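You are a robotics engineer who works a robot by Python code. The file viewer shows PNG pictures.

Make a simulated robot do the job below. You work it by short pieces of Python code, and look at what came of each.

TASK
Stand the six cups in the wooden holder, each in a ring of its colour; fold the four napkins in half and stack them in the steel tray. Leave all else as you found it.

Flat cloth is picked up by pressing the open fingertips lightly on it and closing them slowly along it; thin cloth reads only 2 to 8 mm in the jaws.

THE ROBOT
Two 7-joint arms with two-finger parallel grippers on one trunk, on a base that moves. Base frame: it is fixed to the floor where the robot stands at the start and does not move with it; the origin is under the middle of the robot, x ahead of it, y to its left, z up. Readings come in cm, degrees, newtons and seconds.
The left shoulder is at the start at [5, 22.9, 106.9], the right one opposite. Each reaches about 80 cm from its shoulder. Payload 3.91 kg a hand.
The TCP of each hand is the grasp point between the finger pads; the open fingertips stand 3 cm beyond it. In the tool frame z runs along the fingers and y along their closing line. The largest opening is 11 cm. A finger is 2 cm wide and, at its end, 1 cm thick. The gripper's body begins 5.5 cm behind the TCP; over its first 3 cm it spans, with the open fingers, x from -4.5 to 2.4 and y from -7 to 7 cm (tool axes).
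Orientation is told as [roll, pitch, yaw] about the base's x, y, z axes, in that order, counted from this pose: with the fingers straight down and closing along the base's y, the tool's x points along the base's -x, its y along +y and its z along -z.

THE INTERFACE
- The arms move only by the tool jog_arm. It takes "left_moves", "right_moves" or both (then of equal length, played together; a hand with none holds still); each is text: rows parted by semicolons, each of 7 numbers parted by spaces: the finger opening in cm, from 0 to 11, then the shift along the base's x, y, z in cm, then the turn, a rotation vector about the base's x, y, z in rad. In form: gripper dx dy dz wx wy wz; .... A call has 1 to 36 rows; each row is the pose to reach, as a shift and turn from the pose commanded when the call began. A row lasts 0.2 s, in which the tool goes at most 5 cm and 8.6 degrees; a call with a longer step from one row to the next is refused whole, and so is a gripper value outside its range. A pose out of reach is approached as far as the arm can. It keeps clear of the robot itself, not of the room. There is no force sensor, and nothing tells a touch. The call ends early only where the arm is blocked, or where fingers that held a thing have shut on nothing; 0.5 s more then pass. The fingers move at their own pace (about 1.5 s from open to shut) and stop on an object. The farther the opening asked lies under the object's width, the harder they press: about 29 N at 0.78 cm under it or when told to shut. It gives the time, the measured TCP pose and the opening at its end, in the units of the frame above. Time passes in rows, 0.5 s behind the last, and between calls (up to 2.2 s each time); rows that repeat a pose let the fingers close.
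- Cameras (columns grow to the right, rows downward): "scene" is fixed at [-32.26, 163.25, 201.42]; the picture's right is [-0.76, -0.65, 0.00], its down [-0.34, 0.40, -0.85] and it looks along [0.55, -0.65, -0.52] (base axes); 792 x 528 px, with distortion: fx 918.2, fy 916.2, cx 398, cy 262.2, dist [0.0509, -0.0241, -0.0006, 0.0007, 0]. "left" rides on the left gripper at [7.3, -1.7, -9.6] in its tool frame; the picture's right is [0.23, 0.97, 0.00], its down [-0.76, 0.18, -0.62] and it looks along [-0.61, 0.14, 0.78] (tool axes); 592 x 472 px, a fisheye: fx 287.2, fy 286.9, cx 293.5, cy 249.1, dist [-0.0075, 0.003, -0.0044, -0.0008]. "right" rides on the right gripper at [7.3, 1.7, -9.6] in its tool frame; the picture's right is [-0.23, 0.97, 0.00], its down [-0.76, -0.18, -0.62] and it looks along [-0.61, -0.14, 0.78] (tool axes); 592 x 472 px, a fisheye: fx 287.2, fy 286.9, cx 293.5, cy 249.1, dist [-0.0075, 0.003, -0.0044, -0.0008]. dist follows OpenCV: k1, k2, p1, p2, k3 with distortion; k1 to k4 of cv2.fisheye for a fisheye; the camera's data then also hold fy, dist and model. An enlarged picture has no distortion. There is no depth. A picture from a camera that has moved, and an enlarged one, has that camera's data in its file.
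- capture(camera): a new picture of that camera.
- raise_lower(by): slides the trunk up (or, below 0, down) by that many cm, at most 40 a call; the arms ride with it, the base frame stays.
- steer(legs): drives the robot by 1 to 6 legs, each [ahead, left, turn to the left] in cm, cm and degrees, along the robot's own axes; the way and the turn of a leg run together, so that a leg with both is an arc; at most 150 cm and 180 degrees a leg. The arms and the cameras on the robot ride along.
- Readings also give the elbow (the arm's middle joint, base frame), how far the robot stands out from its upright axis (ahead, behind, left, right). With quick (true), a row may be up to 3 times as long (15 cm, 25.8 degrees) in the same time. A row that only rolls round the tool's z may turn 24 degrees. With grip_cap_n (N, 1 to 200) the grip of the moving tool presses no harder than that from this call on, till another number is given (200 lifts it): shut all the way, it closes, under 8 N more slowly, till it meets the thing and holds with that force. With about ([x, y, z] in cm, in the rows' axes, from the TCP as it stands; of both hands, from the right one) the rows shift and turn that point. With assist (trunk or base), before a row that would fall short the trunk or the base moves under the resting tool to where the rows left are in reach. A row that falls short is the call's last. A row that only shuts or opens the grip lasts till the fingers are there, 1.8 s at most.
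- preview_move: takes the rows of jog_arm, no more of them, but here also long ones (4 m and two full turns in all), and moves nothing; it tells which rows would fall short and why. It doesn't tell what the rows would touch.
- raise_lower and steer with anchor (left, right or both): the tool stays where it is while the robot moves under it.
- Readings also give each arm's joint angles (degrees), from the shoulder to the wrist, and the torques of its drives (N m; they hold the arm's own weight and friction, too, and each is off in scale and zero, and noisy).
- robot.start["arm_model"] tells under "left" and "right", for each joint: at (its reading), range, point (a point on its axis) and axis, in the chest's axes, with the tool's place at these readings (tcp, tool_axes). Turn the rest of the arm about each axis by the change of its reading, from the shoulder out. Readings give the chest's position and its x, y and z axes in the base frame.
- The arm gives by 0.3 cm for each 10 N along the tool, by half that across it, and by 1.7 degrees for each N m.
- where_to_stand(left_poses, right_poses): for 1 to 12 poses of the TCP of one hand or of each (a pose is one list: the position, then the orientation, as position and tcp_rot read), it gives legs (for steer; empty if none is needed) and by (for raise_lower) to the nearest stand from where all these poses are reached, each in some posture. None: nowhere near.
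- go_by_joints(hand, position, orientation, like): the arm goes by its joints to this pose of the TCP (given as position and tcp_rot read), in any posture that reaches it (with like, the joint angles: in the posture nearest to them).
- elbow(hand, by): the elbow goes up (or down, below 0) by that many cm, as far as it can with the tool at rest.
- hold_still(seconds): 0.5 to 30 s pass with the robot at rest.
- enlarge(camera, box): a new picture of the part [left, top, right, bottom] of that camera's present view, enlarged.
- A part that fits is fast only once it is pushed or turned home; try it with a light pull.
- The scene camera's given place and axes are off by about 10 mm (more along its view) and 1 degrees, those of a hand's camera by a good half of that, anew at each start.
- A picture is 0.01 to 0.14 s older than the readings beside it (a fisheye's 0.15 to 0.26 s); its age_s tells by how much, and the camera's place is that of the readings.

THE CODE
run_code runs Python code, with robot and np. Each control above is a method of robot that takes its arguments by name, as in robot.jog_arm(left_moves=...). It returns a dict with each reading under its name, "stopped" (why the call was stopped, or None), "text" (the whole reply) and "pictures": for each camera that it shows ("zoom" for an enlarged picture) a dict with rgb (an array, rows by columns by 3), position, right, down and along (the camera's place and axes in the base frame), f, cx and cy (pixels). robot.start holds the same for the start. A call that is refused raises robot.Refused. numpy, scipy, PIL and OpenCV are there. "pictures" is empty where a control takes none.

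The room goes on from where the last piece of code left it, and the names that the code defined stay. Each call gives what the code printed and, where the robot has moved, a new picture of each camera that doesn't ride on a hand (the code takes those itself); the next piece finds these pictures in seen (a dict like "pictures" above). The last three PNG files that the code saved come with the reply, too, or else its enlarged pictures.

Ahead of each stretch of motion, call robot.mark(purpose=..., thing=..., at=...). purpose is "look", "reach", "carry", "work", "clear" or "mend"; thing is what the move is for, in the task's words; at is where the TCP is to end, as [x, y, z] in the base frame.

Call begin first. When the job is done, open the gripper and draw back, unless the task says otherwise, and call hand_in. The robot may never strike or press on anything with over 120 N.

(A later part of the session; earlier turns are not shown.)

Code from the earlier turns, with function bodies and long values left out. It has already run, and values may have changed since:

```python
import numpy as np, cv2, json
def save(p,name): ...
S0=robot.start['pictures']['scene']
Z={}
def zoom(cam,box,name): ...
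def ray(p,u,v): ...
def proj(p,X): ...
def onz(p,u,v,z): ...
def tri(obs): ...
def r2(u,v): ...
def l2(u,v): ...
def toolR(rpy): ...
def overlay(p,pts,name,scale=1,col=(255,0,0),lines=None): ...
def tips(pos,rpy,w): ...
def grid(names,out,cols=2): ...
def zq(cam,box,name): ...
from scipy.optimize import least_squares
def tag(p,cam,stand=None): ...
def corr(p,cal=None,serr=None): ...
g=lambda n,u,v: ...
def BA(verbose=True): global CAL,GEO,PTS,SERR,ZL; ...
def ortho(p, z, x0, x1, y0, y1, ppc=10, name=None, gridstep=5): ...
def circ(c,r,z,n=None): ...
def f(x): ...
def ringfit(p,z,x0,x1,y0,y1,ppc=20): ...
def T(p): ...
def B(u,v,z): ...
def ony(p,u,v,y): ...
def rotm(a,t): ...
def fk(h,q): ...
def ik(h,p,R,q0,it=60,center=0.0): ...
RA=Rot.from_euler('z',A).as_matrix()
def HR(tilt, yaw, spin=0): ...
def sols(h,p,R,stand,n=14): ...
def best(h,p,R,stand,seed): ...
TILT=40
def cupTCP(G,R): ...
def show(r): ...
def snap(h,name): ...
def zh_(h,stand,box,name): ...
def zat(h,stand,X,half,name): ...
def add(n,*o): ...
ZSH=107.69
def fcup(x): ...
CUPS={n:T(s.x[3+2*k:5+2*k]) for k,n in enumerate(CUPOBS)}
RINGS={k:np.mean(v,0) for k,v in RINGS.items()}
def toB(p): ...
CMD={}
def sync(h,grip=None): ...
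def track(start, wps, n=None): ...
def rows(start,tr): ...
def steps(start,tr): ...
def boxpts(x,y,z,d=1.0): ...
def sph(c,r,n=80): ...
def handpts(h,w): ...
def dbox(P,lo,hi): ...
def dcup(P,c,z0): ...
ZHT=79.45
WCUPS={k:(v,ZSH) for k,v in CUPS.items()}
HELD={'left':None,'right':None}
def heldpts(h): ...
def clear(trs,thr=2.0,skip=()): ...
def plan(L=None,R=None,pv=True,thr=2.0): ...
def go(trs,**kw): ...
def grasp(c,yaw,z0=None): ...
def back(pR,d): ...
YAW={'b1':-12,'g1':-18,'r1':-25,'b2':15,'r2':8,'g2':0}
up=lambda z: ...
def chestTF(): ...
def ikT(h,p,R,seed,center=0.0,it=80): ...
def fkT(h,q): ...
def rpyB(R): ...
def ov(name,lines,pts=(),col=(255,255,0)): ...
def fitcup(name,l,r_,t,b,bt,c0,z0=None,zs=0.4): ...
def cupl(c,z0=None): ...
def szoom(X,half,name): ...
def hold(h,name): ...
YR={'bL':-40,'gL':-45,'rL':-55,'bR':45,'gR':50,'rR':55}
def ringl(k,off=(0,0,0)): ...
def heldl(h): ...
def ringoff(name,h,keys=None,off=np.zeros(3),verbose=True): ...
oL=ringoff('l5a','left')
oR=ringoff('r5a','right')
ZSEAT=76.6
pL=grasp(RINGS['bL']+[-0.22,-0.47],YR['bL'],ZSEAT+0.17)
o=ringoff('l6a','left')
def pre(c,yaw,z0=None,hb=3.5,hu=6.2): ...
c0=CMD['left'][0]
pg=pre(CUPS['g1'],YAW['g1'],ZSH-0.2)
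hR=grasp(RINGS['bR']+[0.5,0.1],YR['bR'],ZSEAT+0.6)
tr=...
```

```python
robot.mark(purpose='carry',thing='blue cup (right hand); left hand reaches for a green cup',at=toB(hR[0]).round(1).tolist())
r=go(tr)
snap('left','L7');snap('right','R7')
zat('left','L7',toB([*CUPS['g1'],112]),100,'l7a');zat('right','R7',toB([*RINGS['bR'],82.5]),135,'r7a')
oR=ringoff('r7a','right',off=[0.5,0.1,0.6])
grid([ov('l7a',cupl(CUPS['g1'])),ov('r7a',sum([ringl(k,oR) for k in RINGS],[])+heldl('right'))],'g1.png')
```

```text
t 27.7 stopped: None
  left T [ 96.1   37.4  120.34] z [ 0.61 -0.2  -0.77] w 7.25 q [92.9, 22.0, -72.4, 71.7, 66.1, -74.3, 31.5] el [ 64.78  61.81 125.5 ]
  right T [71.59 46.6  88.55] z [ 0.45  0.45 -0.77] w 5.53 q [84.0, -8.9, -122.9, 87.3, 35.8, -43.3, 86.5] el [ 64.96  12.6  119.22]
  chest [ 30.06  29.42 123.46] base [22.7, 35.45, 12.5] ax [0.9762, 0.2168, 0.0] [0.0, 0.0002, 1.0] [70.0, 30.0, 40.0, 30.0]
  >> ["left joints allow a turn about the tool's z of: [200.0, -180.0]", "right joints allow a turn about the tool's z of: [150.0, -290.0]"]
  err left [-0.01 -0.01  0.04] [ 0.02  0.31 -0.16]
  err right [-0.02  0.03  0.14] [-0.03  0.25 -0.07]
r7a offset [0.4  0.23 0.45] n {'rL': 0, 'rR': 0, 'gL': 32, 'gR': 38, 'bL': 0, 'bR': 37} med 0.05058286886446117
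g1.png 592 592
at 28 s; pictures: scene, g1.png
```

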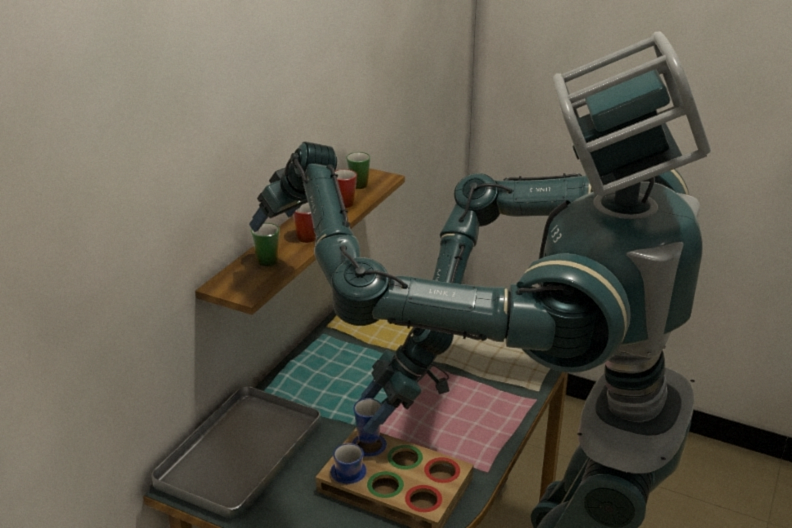

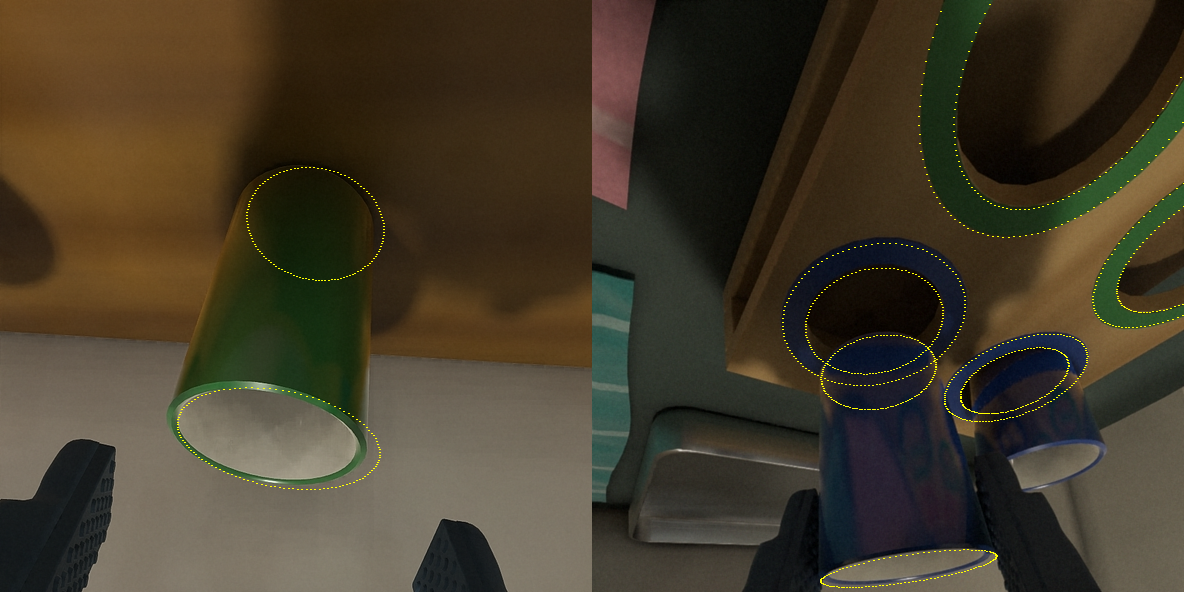

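```python
x=fitcup('l7a',167,368,380,485,163,CUPS['g1']); WCUPS['g1']=(x[:2],x[2])
gL=grasp(x[:2],YAW['g1'],x[2]); pR=grasp(RINGS['bR']+[0.34,0.14],YR['bR'],ZSEAT+0.38)
def descend(gp,yaw,w=7.2):
    a=np.array([np.cos(np.radians(yaw)),np.sin(np.radians(yaw)),0]); return [(3,gp[0]-2.2*a+up(4.0),gp[1],w),(7,gp[0],None,None),(8,None,None,None),(9,None,None,0)]
def insert(pp): return [(2,pp[0]+up(3.6),None,None),(7,pp[0],None,None),(8,None,None,None),(9,None,None,6.7)]
tr=plan(descend(gL,YAW['g1']),insert(pR),pv=False)
robot.mark(purpose='carry',thing='blue cup (right hand); left hand grips a green cup',at=toB(pR[0]).round(1).tolist())
r=go(tr,grip_cap_n=12)
HELD['right']=None; WCUPS['b2']=(RINGS['bR'],ZSEAT); hold('left','g1')
snap('left','L8');snap('right','R8')
zat('left','L8',toB([*x[:2],111.5]),110,'l8a');zat('right','R8',toB([*RINGS['bR'],81]),125,'r8a')
grid([ov('l8a',heldl('left')),ov('r8a',cupl(RINGS['bR']+[.34,.14],ZSEAT+.45))],'g1.png')
```

```text
l7a [100.35  35.72 107.55] [-0.1  0.1  1.1 -1.  -0.4 -0.5]
left rows 9 max step 1.5 cm 0.0 deg
right rows 9 max step 0.9 cm 0.0 deg
clear {('r', 'cup', 'holder'): (-1.65, 6), 'hands': (21.0, 1), ('l', 'fing', 'g1'): (-0.04, 9), ('r', 'fing', 'b1'): (1.44, 9), ('r', 'fing', 'holder'): (1.2, 7), ('r', 'cup', 'table'): (1.38, 9)}
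t 30.7 stopped: None
  left T [ 99.43  36.06 114.2 ] z [ 0.61 -0.2  -0.77] w 5.38 q [87.6, 16.9, -74.1, 62.3, 62.7, -66.6, 28.3] el [ 65.61  59.16 122.69]
  right T [71.46 46.63 83.68] z [ 0.45  0.46 -0.77] w 6.73 q [73.4, -8.1, -121.2, 80.6, 29.2, -42.9, 82.0] el [ 63.76  12.27 113.71]
  chest [ 30.07  29.41 123.45] base [22.7, 35.45, 12.5] ax [0.9762, 0.2168, -0.0001] [0.0, 0.0, 1.0] [73.0, 30.0, 37.0, 30.0]
  >> ["left joints allow a turn about the tool's z of: [200.0, -180.0]", "right joints allow a turn about the tool's z of: [150.0, -70.0]"]
  err left [-0.    0.04  0.04] [-0.01  0.21 -0.26]
  err right [0.01 0.02 0.09] [-0.07  0.07  0.2 ]
g1.png 592 592
at 31 s; pictures: scene, g1.png
```

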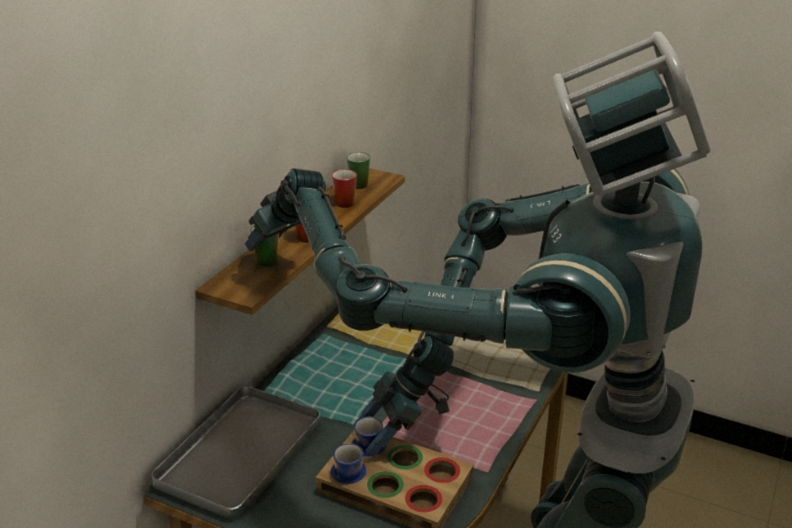

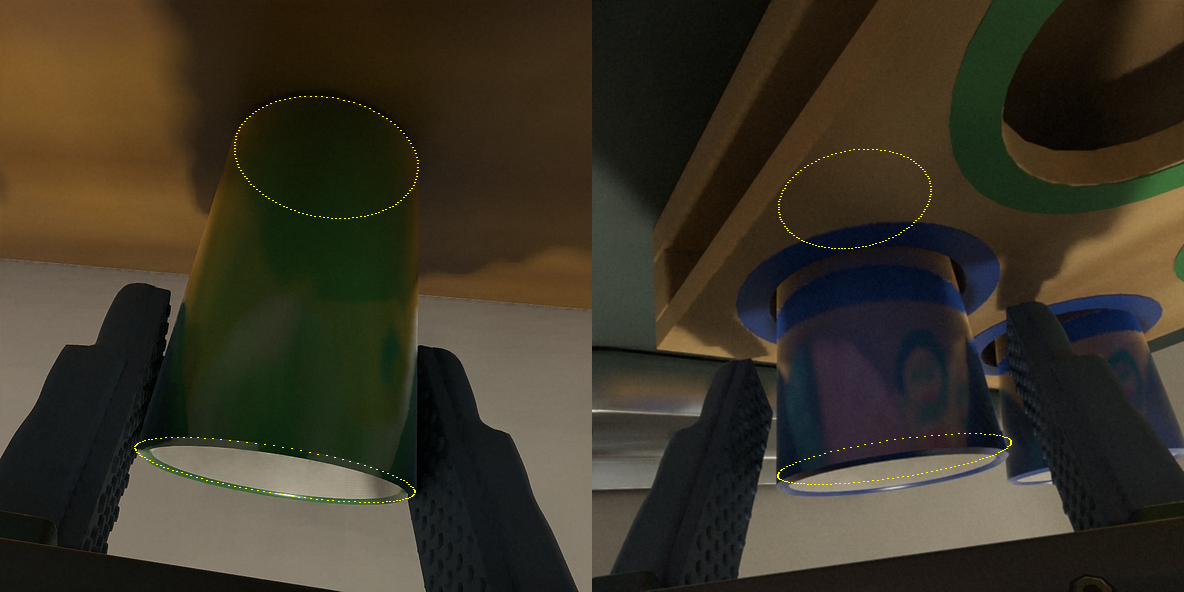

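```python
c0=CMD['right'][0]; pg=pre(CUPS['g2']+[0.2,0.2],YAW['g2'],ZSH+0.5)
hL=grasp(RINGS['gL']+[-0.15,-0.5],YR['gL'],ZSEAT+0.17); l0=CMD['left'][0]
tr=plan([(3,l0+[-0.8,0.1,2],None,None),(8,l0+[-11,5,2],None,None),(19,hL[0]+[0,0.3,11],hL[1],None),(23,hL[0]+up(4.6),None,None)],
        [(4,c0+[-1.5,-1.5,6.5],None,7.0),(10,np.array([73,25,98]),HR(TILT,30),7.2),(17,np.array([85,4,117]),HR(TILT,8),7.4),(23,pg[0],pg[1],7.4)])
```

```text
left rows 23 max step 4.2 cm 3.7 deg
right rows 23 max step 5.1 cm 3.6 deg
clear {('l', 'cup', 'shelf'): (0.37, 1), ('r', 'fing', 'holder'): (1.94, 1), ('r', 'fing', 'b1'): (1.55, 1), ('r', 'fing', 'b2'): (0.55, 1), 'hands': (15.3, 8), ('l', 'cup', 'holder'): (1.92, 23)}
preview: every row is in reach
at 31 s; pictures: scene
```

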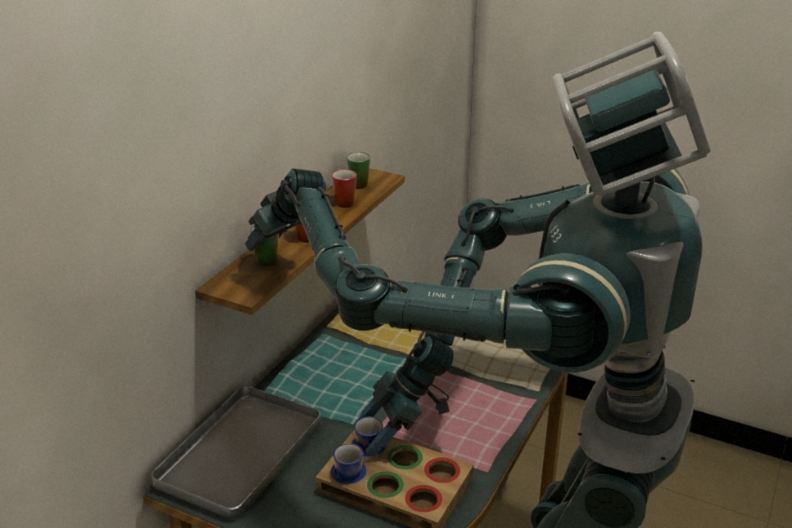

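```python
tr=plan([(3,l0+[-0.8,0.1,2],None,None),(8,l0+[-11,5,2],None,None),(20,hL[0]+[0,0.3,11],hL[1],None),(25,hL[0]+up(4.6),None,None)],
        [(4,c0+[-1.5,-1.5,6.5],None,7.0),(11,np.array([73,25,98]),HR(TILT,30),7.2),(19,np.array([85,4,117]),HR(TILT,8),7.4),(25,pg[0],pg[1],7.4)],pv=False)
robot.mark(purpose='carry',thing='green cup (left hand); right hand reaches for the other green cup',at=toB(hL[0]).round(1).tolist())
r=go(tr)
snap('left','L9');snap('right','R9')
zat('right','R9',toB([*CUPS['g2'],112]),100,'r9a');zat('left','L9',toB([*RINGS['gL'],82]),135,'l9a')
oL=ringoff('l9a','left',off=[-0.2,-0.5,0.2])
grid([ov('l9a',sum([ringl(k,oL) for k in RINGS],[])+heldl('left')),ov('r9a',cupl(CUPS['g2']+[.2,.2],ZSH+.5))],'g1.png')
```

```text
left rows 25 max step 3.9 cm 3.3 deg
right rows 25 max step 4.4 cm 3.1 deg
clear {('l', 'cup', 'shelf'): (0.37, 1), ('r', 'fing', 'holder'): (1.96, 1), ('r', 'fing', 'b1'): (1.55, 1), ('r', 'fing', 'b2'): (0.54, 1), 'hands': (14.6, 9), ('l', 'cup', 'holder'): (1.92, 25)}
t 36.2 stopped: None
  left T [63.18 55.57 87.91] z [ 0.45 -0.45 -0.77] w 5.38 q [45.2, 85.0, -93.1, 126.9, 34.5, -17.6, 25.3] el [ 38.92  82.93 120.12]
  right T [ 96.53  -2.49 121.05] z [ 0.64  0.   -0.77] w 7.33 q [118.4, 42.2, -115.5, 71.7, 92.7, -55.7, 29.9] el [ 56.27 -13.21 134.21]
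  chest [ 30.07  29.4  123.45] base [22.7, 35.45, 12.5] ax [0.9762, 0.2168, -0.0001] [0.0001, 0.0, 1.0] [69.0, 30.0, 60.0, 49.0]
  >> ["left joints allow a turn about the tool's z of: [220.0, -150.0]", "right joints allow a turn about the tool's z of: [140.0, -200.0]"]
  err left [ 0.03  0.01 -0.07] [-0.05  0.05  0.04]
  err right [0.02 0.05 0.05] [-0.08  0.2   0.14]
l9a offset [-0.26 -0.45  0.14] n {'rL': 34, 'rR': 21, 'gL': 41, 'gR': 49, 'bL': 0, 'bR': 0} med 0.06073893861316604
g1.png 592 592
at 36 s; pictures: scene, g1.png
```

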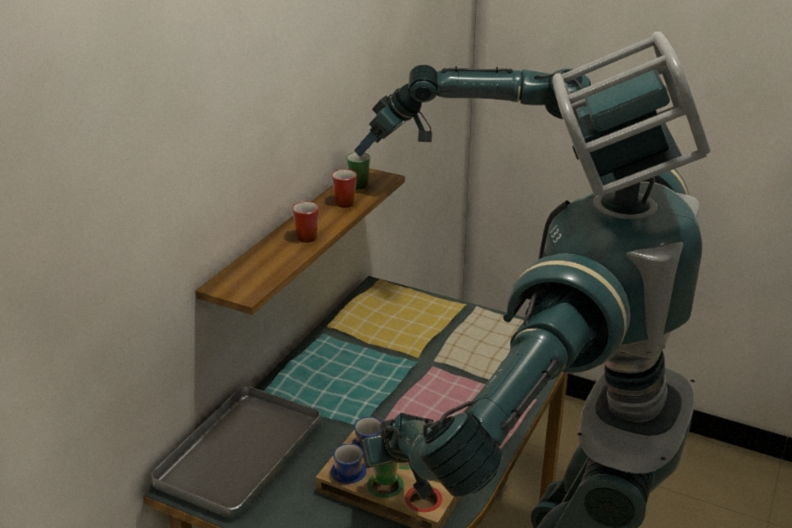

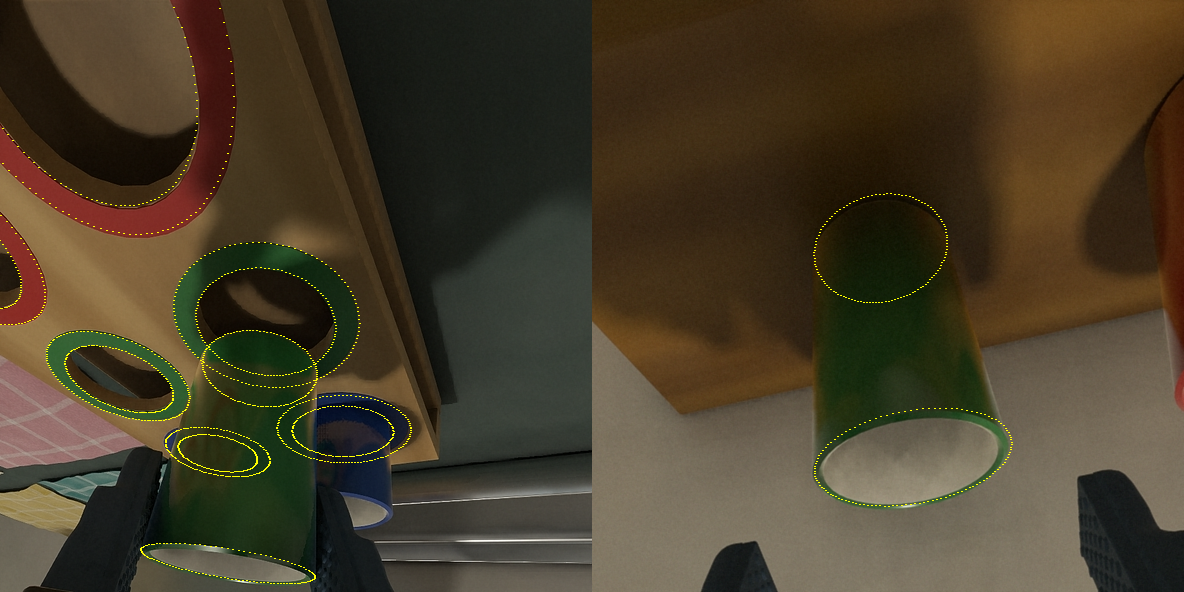

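```python
x=fitcup('r9a',813,1012,410,508,197,CUPS['g2'],ZSH+.5); WCUPS['g2']=(x[:2],x[2])
gR=grasp(x[:2],YAW['g2'],x[2]-0.05); pL=grasp(RINGS['gL']+[-0.25,-0.45],YR['gL'],ZSEAT+0.25)
tr=plan(insert(pL),descend(gR,YAW['g2']),pv=False)
robot.mark(purpose='carry',thing='green cup (left hand); right hand grips the other green cup',at=toB(pL[0]).round(1).tolist())
r=go(tr,grip_cap_n=12)
HELD['left']=None; WCUPS['g1']=(RINGS['gL'],ZSEAT); hold('right','g2')
snap('left','L10');snap('right','R10')
zat('right','R10',toB([*x[:2],112]),110,'r10a');zat('left','L10',toB([*RINGS['gL'],81]),125,'l10a')
grid([ov('l10a',cupl(RINGS['gL']+[-.25,-.45],ZSEAT+.2)),ov('r10a',heldl('right'))],'g1.png')
```

```text
r9a [100.99  -2.55 108.27] [ 1.  -1.   0.8 -0.1 -0.9  0.3]
left rows 9 max step 0.9 cm 0.0 deg
right rows 9 max step 1.5 cm 0.0 deg
clear {('l', 'cup', 'holder'): (-1.59, 5), 'hands': (61.3, 1), ('l', 'fing', 'b1'): (1.45, 9), ('r', 'fing', 'g2'): (-0.03, 9), ('r', 'fing', 'r2'): (1.63, 7), ('l', 'fing', 'holder'): (1.07, 7), ('l', 'cup', 'table'): (1.25, 7)}
t 39.4 stopped: None
  left T [63.03 55.62 83.45] z [ 0.46 -0.46 -0.76] w 6.68 q [37.2, 79.5, -90.6, 119.8, 20.3, -14.2, 36.1] el [ 40.2   82.34 117.4 ]
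  right T [100.01  -2.6  114.9 ] z [ 0.64  0.   -0.77] w 5.51 q [109.8, 37.6, -116.3, 62.9, 93.0, -48.4, 27.4] el [ 59.1  -11.28 131.39]
  chest [ 30.06  29.4  123.48] base [22.7, 35.45, 12.5] ax [0.9762, 0.2168, 0.0] [0.0, 0.0, 1.0] [73.0, 30.0, 59.0, 47.0]
  >> ["left joints allow a turn about the tool's z of: [260.0, -230.0]", "right joints allow a turn about the tool's z of: [140.0, -200.0]"]
  err left [-0.02  0.01 -0.01] [-0.12 -0.02  0.04]
  err right [-0.01 -0.05  0.07] [-0.   0.1  0.1]
g1.png 592 592
at 39 s; pictures: scene, g1.png
```

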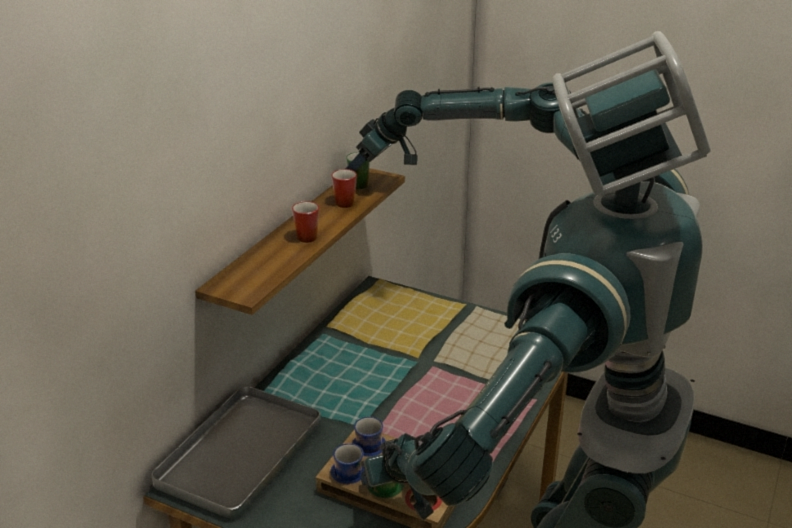

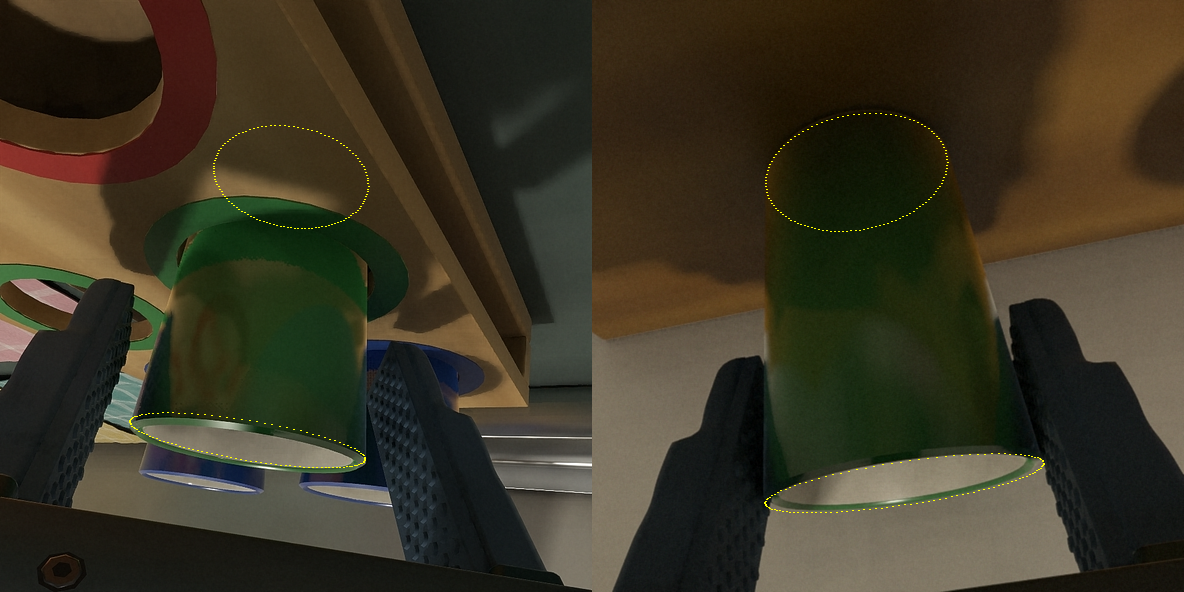

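```python
c0=CMD['left'][0]; r0=CMD['right'][0]; WCUPS['r1']=(CUPS['r1'],ZSH); pg=pre(CUPS['r1']+[0,-0.3],YAW['r1'],ZSH-0.15)
hR=grasp(RINGS['gR']+[0.35,0.15],YR['gR'],ZSEAT+0.6)
tr=plan([(4,c0+[-0.5,0.5,6.5],None,7.0),(14,np.array([77,53,114]),HR(TILT,-35),7.4),(20,np.array([86,38,121]),HR(TILT,-28),7.4),(26,pg[0],pg[1],7.4)],
        [(3,r0+[-0.8,0,2.2],None,None),(8,r0+[-12,2,2],None,None),(15,np.array([71,21,99]),HR(TILT,30),None),(22,hR[0]+[0,-1.5,8.5],hR[1],None),(26,hR[0]+up(4.6),None,None)])
```

```text
left rows 26 max step 3.7 cm 1.3 deg
right rows 26 max step 5.7 cm 5.7 deg
clear {('l', 'fing', 'holder'): (1.73, 1), ('l', 'fing', 'b1'): (1.46, 1), ('l', 'fing', 'g1'): (0.11, 1), ('r', 'cup', 'shelf'): (1.14, 1), 'hands': (17.5, 20)}
preview: every row is in reach
at 39 s; pictures: scene
```

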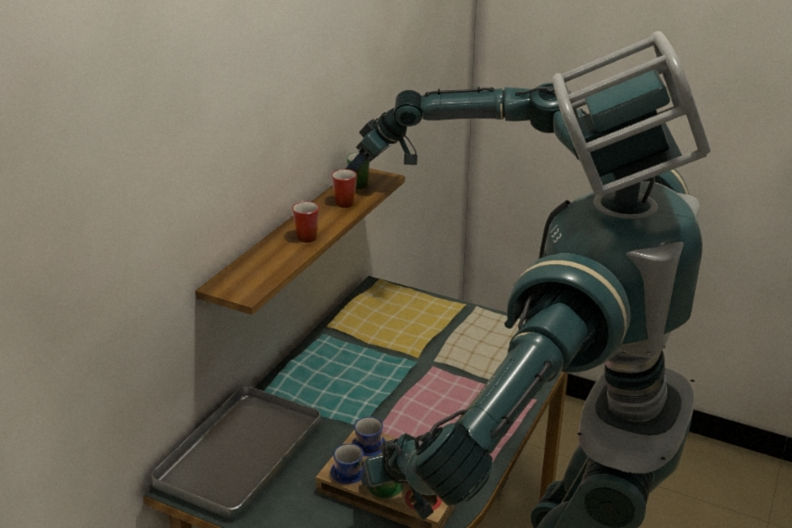

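```python
tr=plan([(4,c0+[-0.5,0.5,6.5],None,7.0),(15,np.array([77,53,114]),HR(TILT,-35),7.4),(22,np.array([86,38,121]),HR(TILT,-28),7.4),(29,pg[0],pg[1],7.4)],
        [(3,r0+[-0.8,0,2.2],None,None),(8,r0+[-12,2,2],None,None),(17,np.array([71,21,99]),HR(TILT,30),None),(25,hR[0]+[0,-1.5,8.5],hR[1],None),(29,hR[0]+up(4.6),None,None)],pv=False)
robot.mark(purpose='carry',thing='green cup (right hand); left hand reaches for a red cup',at=toB(hR[0]).round(1).tolist())
r=go(tr)
snap('left','L11');snap('right','R11')
zat('left','L11',toB([*CUPS['r1'],112]),100,'l11a');zat('right','R11',toB([*RINGS['gR'],82.5]),135,'r11a')
oR=ringoff('r11a','right',off=[0.4,0.1,0.5])
grid([ov('l11a',cupl(CUPS['r1']+[0,-.3],ZSH-.15)),ov('r11a',sum([ringl(k,oR) for k in RINGS],[])+heldl('right'))],'g1.png')
```

```text
left rows 29 max step 3.1 cm 1.2 deg
right rows 29 max step 4.4 cm 4.5 deg
clear {('l', 'fing', 'holder'): (1.75, 1), ('l', 'fing', 'b1'): (1.46, 1), ('l', 'fing', 'g1'): (0.12, 1), ('r', 'cup', 'shelf'): (1.14, 1), 'hands': (17.6, 23)}
t 45.7 stopped: None
  left T [ 94.22  25.89 120.32] z [ 0.58 -0.27 -0.77] w 7.27 q [94.5, 8.0, -74.5, 64.9, 66.2, -72.4, 32.6] el [ 66.15  54.42 126.51]
  right T [63.77 46.58 88.47] z [ 0.42  0.49 -0.76] w 5.51 q [78.3, -7.1, -119.8, 99.4, 27.1, -54.0, 87.1] el [ 64.64  11.77 116.31]
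  chest [ 30.06  29.41 123.47] base [22.7, 35.45, 12.5] ax [0.9762, 0.2168, 0.0] [0.0, 0.0001, 1.0] [69.0, 30.0, 32.0, 30.0]
  >> ["left joints allow a turn about the tool's z of: [200.0, -170.0]", "right joints allow a turn about the tool's z of: [150.0, -290.0]"]
  err left [ 0.01 -0.   -0.03] [-0.03  0.12 -0.26]
  err right [ 0.07 -0.    0.06] [-0.02 -0.18 -0.03]
r11a offset [0.24 0.05 0.7 ] n {'rL': 35, 'rR': 38, 'gL': 0, 'gR': 28, 'bL': 0, 'bR': 5} med 0.059388936473252496
g1.png 592 592
at 46 s; pictures: scene, g1.png
```

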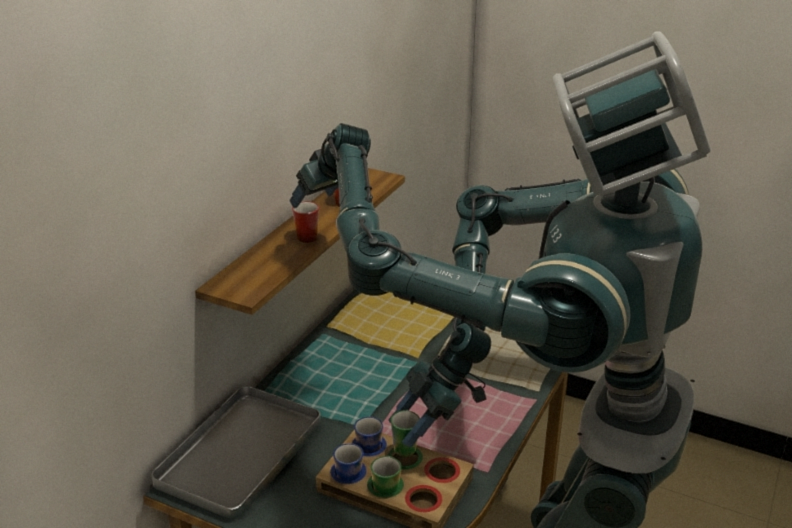

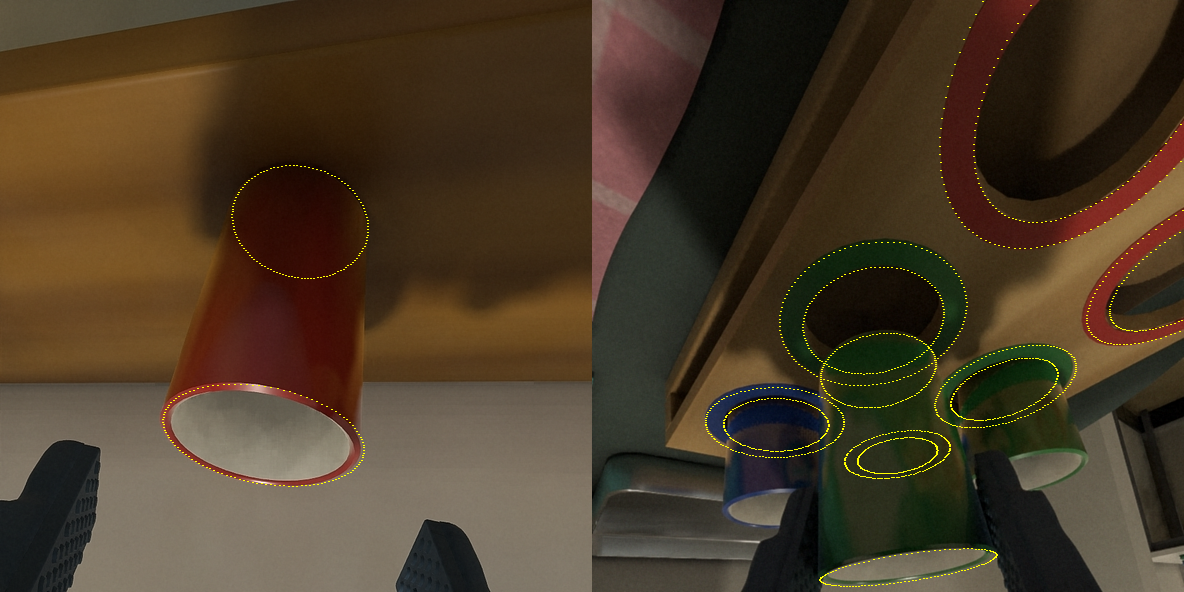

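```python
x=fitcup('l11a',163,363,383,485,165,CUPS['r1'],ZSH-.15); WCUPS['r1']=(x[:2],x[2])
gL=grasp(x[:2],YAW['r1'],x[2]); pR=grasp(RINGS['gR']+[0.2,0.05],YR['gR'],ZSEAT+0.68)
tr=plan(descend(gL,YAW['r1']),insert(pR),pv=False)
robot.mark(purpose='carry',thing='green cup (right hand); left hand grips a red cup',at=toB(pR[0]).round(1).tolist())
r=go(tr,grip_cap_n=12)
HELD['right']=None; WCUPS['g2']=(RINGS['gR'],ZSEAT); hold('left','r1')
snap('left','L12');snap('right','R12')
zat('left','L12',toB([*x[:2],111.5]),110,'l12a');zat('right','R12',toB([*RINGS['gR'],81]),125,'r12a')
grid([ov('l12a',heldl('left')),ov('r12a',cupl(RINGS['gR']+[.24,.05],ZSEAT+.7))],'g1.png')
```

```text
l11a [ 98.29  24.   107.5 ] [-0.1  0.1  0.1 -0.1 -0.  -0.2]
left rows 9 max step 1.5 cm 0.0 deg
right rows 9 max step 0.9 cm 0.0 deg
clear {'hands': (25.9, 1), ('r', 'cup', 'holder'): (-1.83, 6), ('l', 'fing', 'r1'): (-0.04, 9), ('r', 'fing', 'b2'): (0.82, 9), ('r', 'fing', 'g1'): (1.86, 9), ('r', 'fing', 'holder'): (1.5, 7), ('r', 'cup', 'table'): (1.73, 7)}
t 48.7 stopped: None
  left T [ 97.43  24.51 114.08] z [ 0.58 -0.27 -0.77] w 5.49 q [89.7, 2.9, -77.9, 54.3, 64.2, -63.9, 29.4] el [ 66.33  51.62 123.89]
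  right T [63.6  46.51 84.01] z [ 0.42  0.49 -0.76] w 6.7 q [71.7, -7.7, -122.8, 93.3, 21.2, -51.4, 87.8] el [ 63.5   12.04 113.01]
  chest [ 30.05  29.41 123.61] base [22.7, 35.45, 12.5] ax [0.9762, 0.2168, 0.0001] [-0.0001, 0.0, 1.0] [72.0, 30.0, 30.0, 30.0]
  >> ["left joints allow a turn about the tool's z of: [200.0, -150.0]", "right joints allow a turn about the tool's z of: [150.0, -290.0]"]
  err left [ 0.01  0.1  -0.03] [-0.21  0.1   0.11]
  err right [0.04 0.02 0.12] [-0.02 -0.18 -0.03]
g1.png 592 592
at 49 s; pictures: scene, g1.png
```

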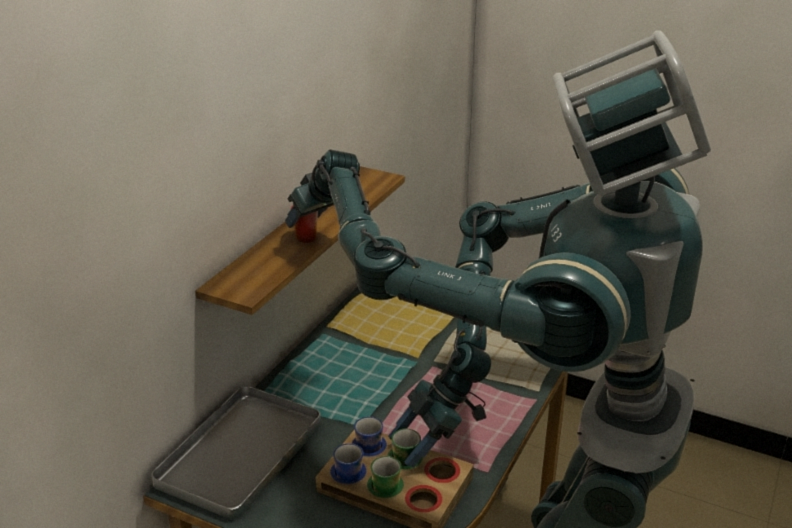

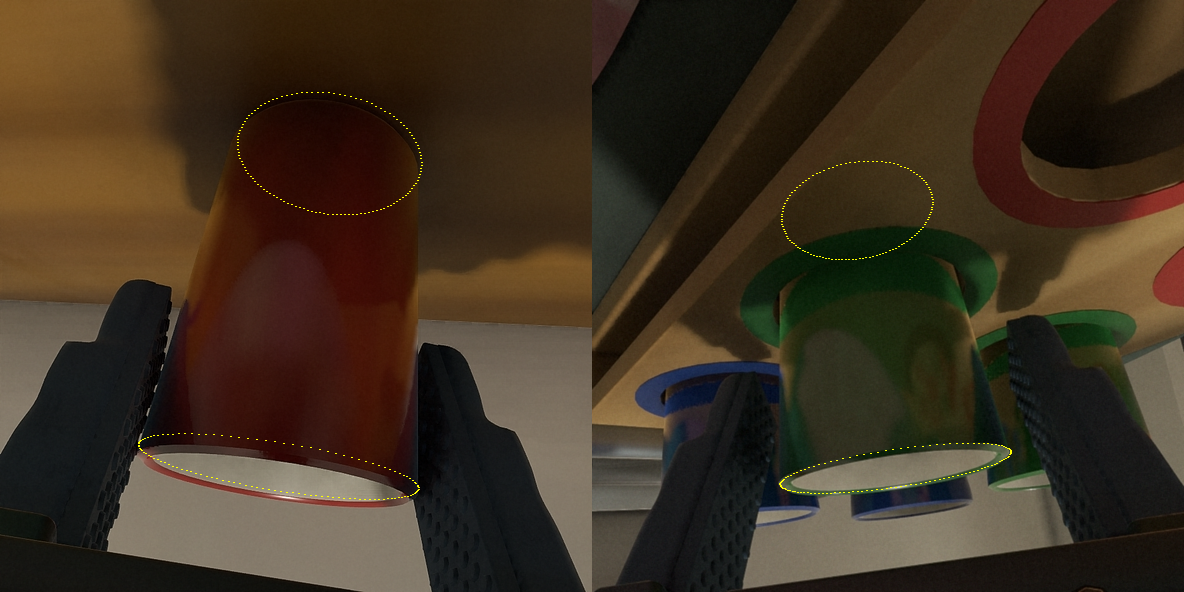

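```python
HELD['left']=(HELD['left'][0]+CMD['left'][1].T@up(0.2),HELD['left'][1])
c0=CMD['right'][0]; pg=pre(CUPS['r2']+[0.2,0.22],YAW['r2'],ZSH+0.57)
hL=grasp(RINGS['rL']+[-0.25,-0.45],YR['rL'],ZSEAT+0.05); l0=CMD['left'][0]
tr=plan([(3,l0+[-0.8,0.4,2],None,None),(8,l0+[-10,9,2],None,None),(16,np.array([70,52,100]),HR(TILT,-48),None),(22,hL[0]+[0,0.3,9],hL[1],None),(26,hL[0]+up(4.6),None,None)],
        [(4,c0+[-1.2,-1.5,6.5],None,7.0),(11,np.array([68,24,97]),HR(TILT,35),7.2),(20,np.array([84,7,117]),HR(TILT,12),7.4),(26,pg[0],pg[1],7.4)])
```

```text
left rows 26 max step 4.4 cm 3.9 deg
right rows 26 max step 4.1 cm 3.1 deg
clear {('l', 'cup', 'shelf'): (0.52, 1), ('r', 'fing', 'b2'): (0.94, 1), ('r', 'fing', 'g1'): (1.97, 1), ('r', 'fing', 'g2'): (0.54, 1), 'hands': (15.7, 7), ('l', 'cup', 'holder'): (2.0, 26)}
preview: every row is in reach
at 49 s; pictures: scene
```

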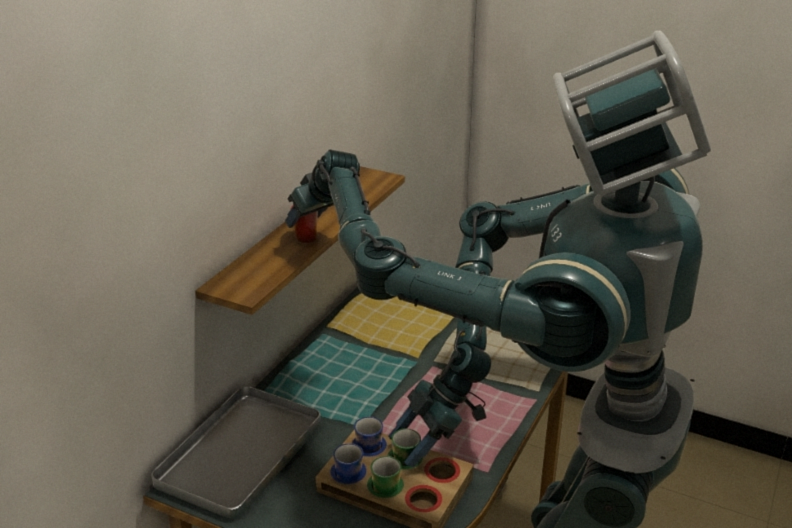

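```python
robot.mark(purpose='carry',thing='red cup (left hand); right hand reaches for the last red cup',at=toB(hL[0]).round(1).tolist())
r=go(tr)
snap('left','L13');snap('right','R13')
zat('right','R13',toB([*CUPS['r2'],112]),100,'r13a');zat('left','L13',toB([*RINGS['rL'],82]),135,'l13a')
oL=ringoff('l13a','left',off=[-0.2,-0.5,0.2])
grid([ov('l13a',sum([ringl(k,oL) for k in RINGS],[])+heldl('left')),ov('r13a',cupl(CUPS['r2']+[.2,.22],ZSH+.57))],'g1.png')
```

```text
t 54.4 stopped: None
  left T [55.37 55.77 87.84] z [ 0.37 -0.52 -0.77] w 5.49 q [53.1, 93.5, -110.8, 132.6, 37.8, -9.9, 7.9] el [ 35.1   83.29 122.9 ]
  right T [ 94.83   6.52 121.21] z [ 0.64  0.09 -0.77] w 7.31 q [119.4, 37.7, -114.2, 79.3, 91.8, -54.9, 34.6] el [ 57.33 -11.28 135.32]
  chest [ 30.07  29.42 123.42] base [22.7, 35.45, 12.5] ax [0.9762, 0.2167, 0.0] [0.0, 0.0, 1.0] [68.0, 30.0, 60.0, 48.0]
  >> ["left joints allow a turn about the tool's z of: [190.0, -180.0]", "right joints allow a turn about the tool's z of: [140.0, -200.0]"]
  err left [-0.    0.04 -0.02] [ 0.13 -0.01  0.06]
  err right [ 0.03 -0.01  0.14] [-0.24  0.07  0.21]
l13a offset [-0.23 -0.34  0.2 ] n {'rL': 38, 'rR': 39, 'gL': 0, 'gR': 0, 'bL': 0, 'bR': 0} med 0.01828891975183624
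g1.png 592 592
at 54 s; pictures: scene, g1.png
```

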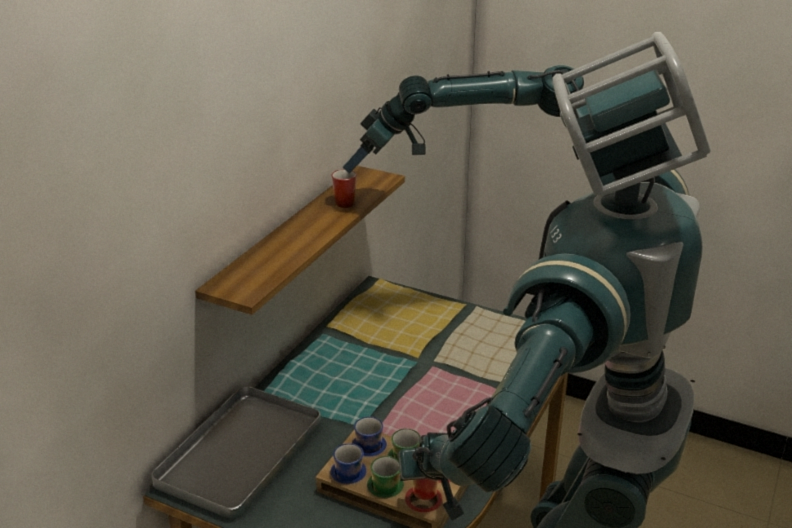

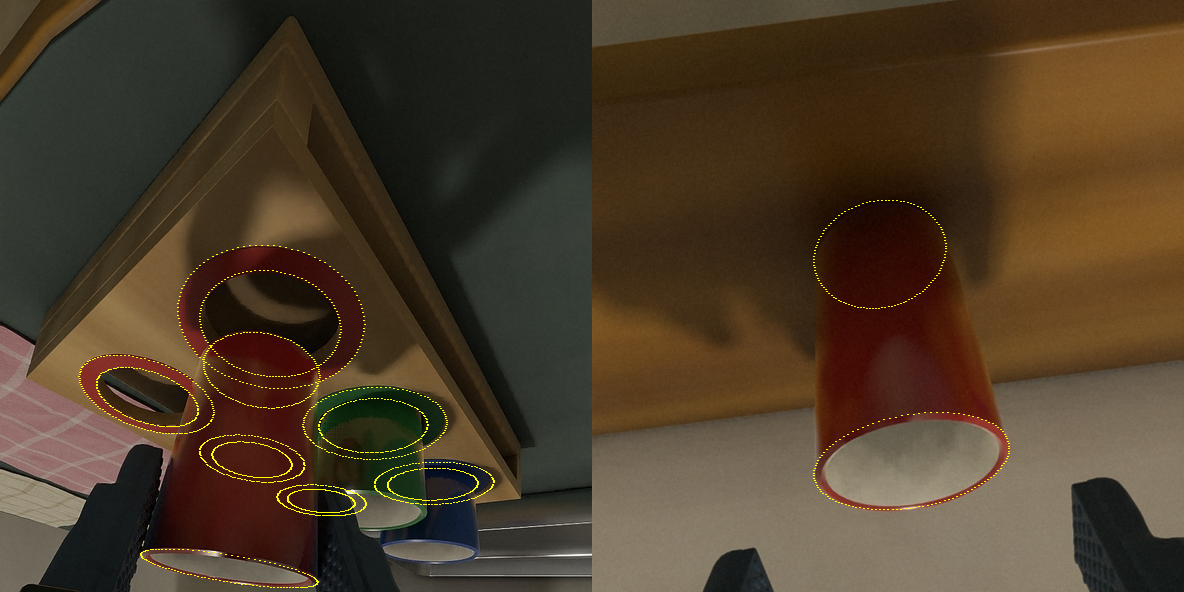

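```python
x=fitcup('r13a',813,1011,413,511,201,CUPS['r2'],ZSH+.57); WCUPS['r2']=(x[:2],x[2])
gR=grasp(x[:2],YAW['r2'],x[2]-0.08); pL=grasp(RINGS['rL']+[-0.22,-0.35],YR['rL'],ZSEAT+0.1)
tr=plan(insert(pL),descend(gR,YAW['r2']),pv=False)
robot.mark(purpose='carry',thing='red cup (left hand); right hand grips the last red cup',at=toB(pL[0]).round(1).tolist())
r=go(tr,grip_cap_n=12)
HELD['left']=None; WCUPS['r1']=(RINGS['rL'],ZSEAT); hold('right','r2')
snap('left','L14');snap('right','R14')
zat('right','R14',toB([*x[:2],112]),110,'r14a');zat('left','L14',toB([*RINGS['rL'],81]),125,'l14a')
grid([ov('l14a',cupl(RINGS['rL']+[-.23,-.34],ZSEAT+.2)),ov('r14a',heldl('right'))],'g1.png')
```

```text
r13a [ 99.16   7.17 108.35] [ 1.  -1.   0.7  0.  -0.9  0.3]
left rows 9 max step 0.9 cm 0.0 deg
right rows 9 max step 1.5 cm 0.0 deg
clear {('l', 'cup', 'holder'): (-1.59, 6), 'hands': (59.8, 1), ('l', 'fing', 'g1'): (0.95, 9), ('r', 'fing', 'r2'): (-0.04, 9), ('l', 'fing', 'holder'): (0.92, 7), ('l', 'cup', 'table'): (1.3, 9)}
t 57.7 stopped: None
  left T [55.39 55.83 83.35] z [ 0.37 -0.53 -0.76] w 6.7 q [46.6, 86.1, -110.4, 124.9, -5.6, -7.0, 49.7] el [ 38.02  83.04 120.19]
  right T [ 98.19   6.99 114.94] z [ 0.64  0.09 -0.77] w 5.54 q [111.6, 33.3, -116.3, 72.2, 90.0, -47.5, 34.0] el [ 60.03  -9.36 132.6 ]
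  chest [ 30.07  29.42 123.46] base [22.7, 35.45, 12.5] ax [0.9762, 0.2168, 0.0] [0.0, 0.0, 1.0] [72.0, 30.0, 60.0, 46.0]
  >> ["left joints allow a turn about the tool's z of: [250.0, -250.0]", "right joints allow a turn about the tool's z of: [140.0, -200.0]"]
  err left [-0.01 -0.    0.04] [-0.04 -0.12 -0.04]
  err right [-0.02 -0.05  0.06] [-0.23 -0.03  0.21]
g1.png 592 592
at 58 s; pictures: scene, g1.png
```

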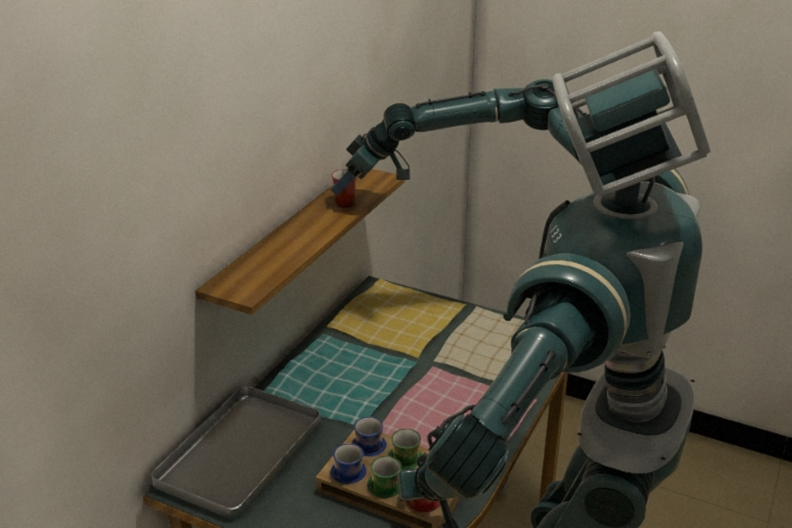

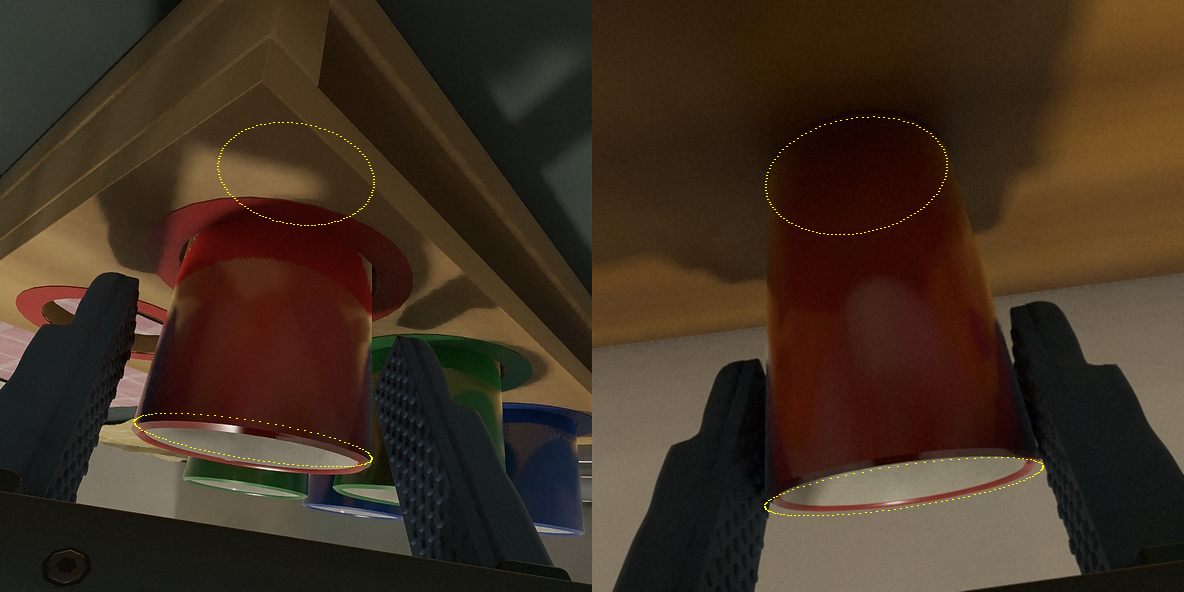

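```python
HELD['right']=(HELD['right'][0]+CMD['right'][1].T@up(-0.1),HELD['right'][1])
c0=CMD['left'][0]; r0=CMD['right'][0]
hR=grasp(RINGS['rR']+[0.2,0.05],YR['rR'],ZSEAT+0.75)
RL0=HR(0,0,-90); RR0=HR(0,0,90)
tr=plan([(4,c0+[0,0.3,6],None,7.0),(16,np.array([72,57,96]),RL0,6.0)],
        [(3,r0+[-0.8,0,2.2],None,None),(8,r0+[-12,1,2],None,None),(17,np.array([67,25,98]),HR(TILT,36),None),(25,hR[0]+[0,-1.5,8],hR[1],None),(29,hR[0]+up(4.6),None,None)])
cs=corr(S0)
for uv in [(577,432),(585,390),(577,470),(548,500),(535,265)]:
    o,d=ray(cs,*uv); o=RA.T@o; d=RA.T@d
    print(uv,[ (o+d*(v-o[1])/d[1]-[30.07,29.4,0]).round(1).tolist() for v in (29.4,34.4,39.4,44.4)])
```

```text
left rows 29 max step 2.2 cm 6.5 deg
right rows 29 max step 4.3 cm 4.2 deg
clear {('l', 'fing', 'holder'): (1.7, 1), ('l', 'fing', 'g1'): (0.85, 2), ('l', 'fing', 'r1'): (0.22, 1), ('r', 'cup', 'shelf'): (1.12, 1), 'hands': (11.6, 27)}
preview: every row is in reach
(577, 432) [[5.9, 0.0, 83.0], [4.8, 5.0, 87.4], [3.7, 10.0, 91.7], [2.6, 15.0, 96.1]]
(585, 390) [[5.4, 0.0, 93.5], [4.3, 5.0, 97.4], [3.2, 10.0, 101.4], [2.2, 15.0, 105.3]]
(577, 470) [[4.9, 0.0, 73.6], [3.9, 5.0, 78.3], [2.8, 10.0, 83.0], [1.7, 15.0, 87.7]]
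(548, 500) [[10.0, 0.0, 63.2], [8.7, 5.0, 68.3], [7.5, 10.0, 73.3], [6.3, 15.0, 78.4]]
(535, 265) [[17.1, 0.0, 117.5], [15.6, 5.0, 120.6], [14.1, 10.0, 123.7], [12.6, 15.0, 126.8]]
at 58 s; pictures: scene
```

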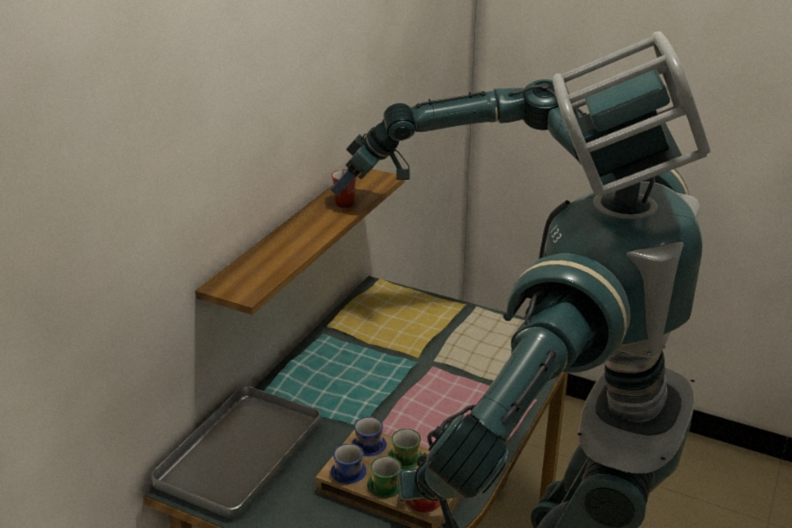

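```python
robot.mark(purpose='carry',thing='last red cup',at=toB(hR[0]).round(1).tolist())
r=go(tr)
snap('left','L15');snap('right','R15')
zat('right','R15',toB([*RINGS['rR'],82.5]),135,'r15a');zat('left','L15',toB([66,52,82]),170,'l15a')
oR=ringoff('r15a','right',off=[0.25,0.05,0.7])
grid(['l15a',ov('r15a',sum([ringl(k,oR) for k in RINGS],[])+heldl('right'))],'g1.png')
```

```text
t 64.0 stopped: None
  left T [71.96 57.05 96.03] z [ 0. -0. -1.] w 6.08 q [75.2, 62.0, -87.9, 110.8, 79.6, -82.0, -40.0] el [ 51.34  78.49 119.42]
  right T [55.88 46.43 88.61] z [ 0.37  0.53 -0.77] w 5.53 q [75.5, -9.8, -121.5, 108.6, 21.9, -61.8, 90.5] el [ 63.95  13.17 114.89]
  chest [ 30.05  29.43 123.54] base [22.7, 35.45, 12.5] ax [0.9762, 0.2168, 0.0] [0.0, 0.0001, 1.0] [47.0, 30.0, 56.0, 30.0]
  >> ["left joints allow a turn about the tool's z of: [130.0, -210.0]", "right joints allow a turn about the tool's z of: [140.0, -280.0]"]
  err left [-0.04  0.05  0.03] [-0.2 -0.1  0. ]
  err right [ 0.03 -0.01  0.05] [0.04 0.06 0.26]
r15a offset [ 0.14 -0.03  0.61] n {'rL': 0, 'rR': 29, 'gL': 0, 'gR': 0, 'bL': 0, 'bR': 4} med 0.012969748815189863
g1.png 592 592
at 64 s; pictures: scene, g1.png
```

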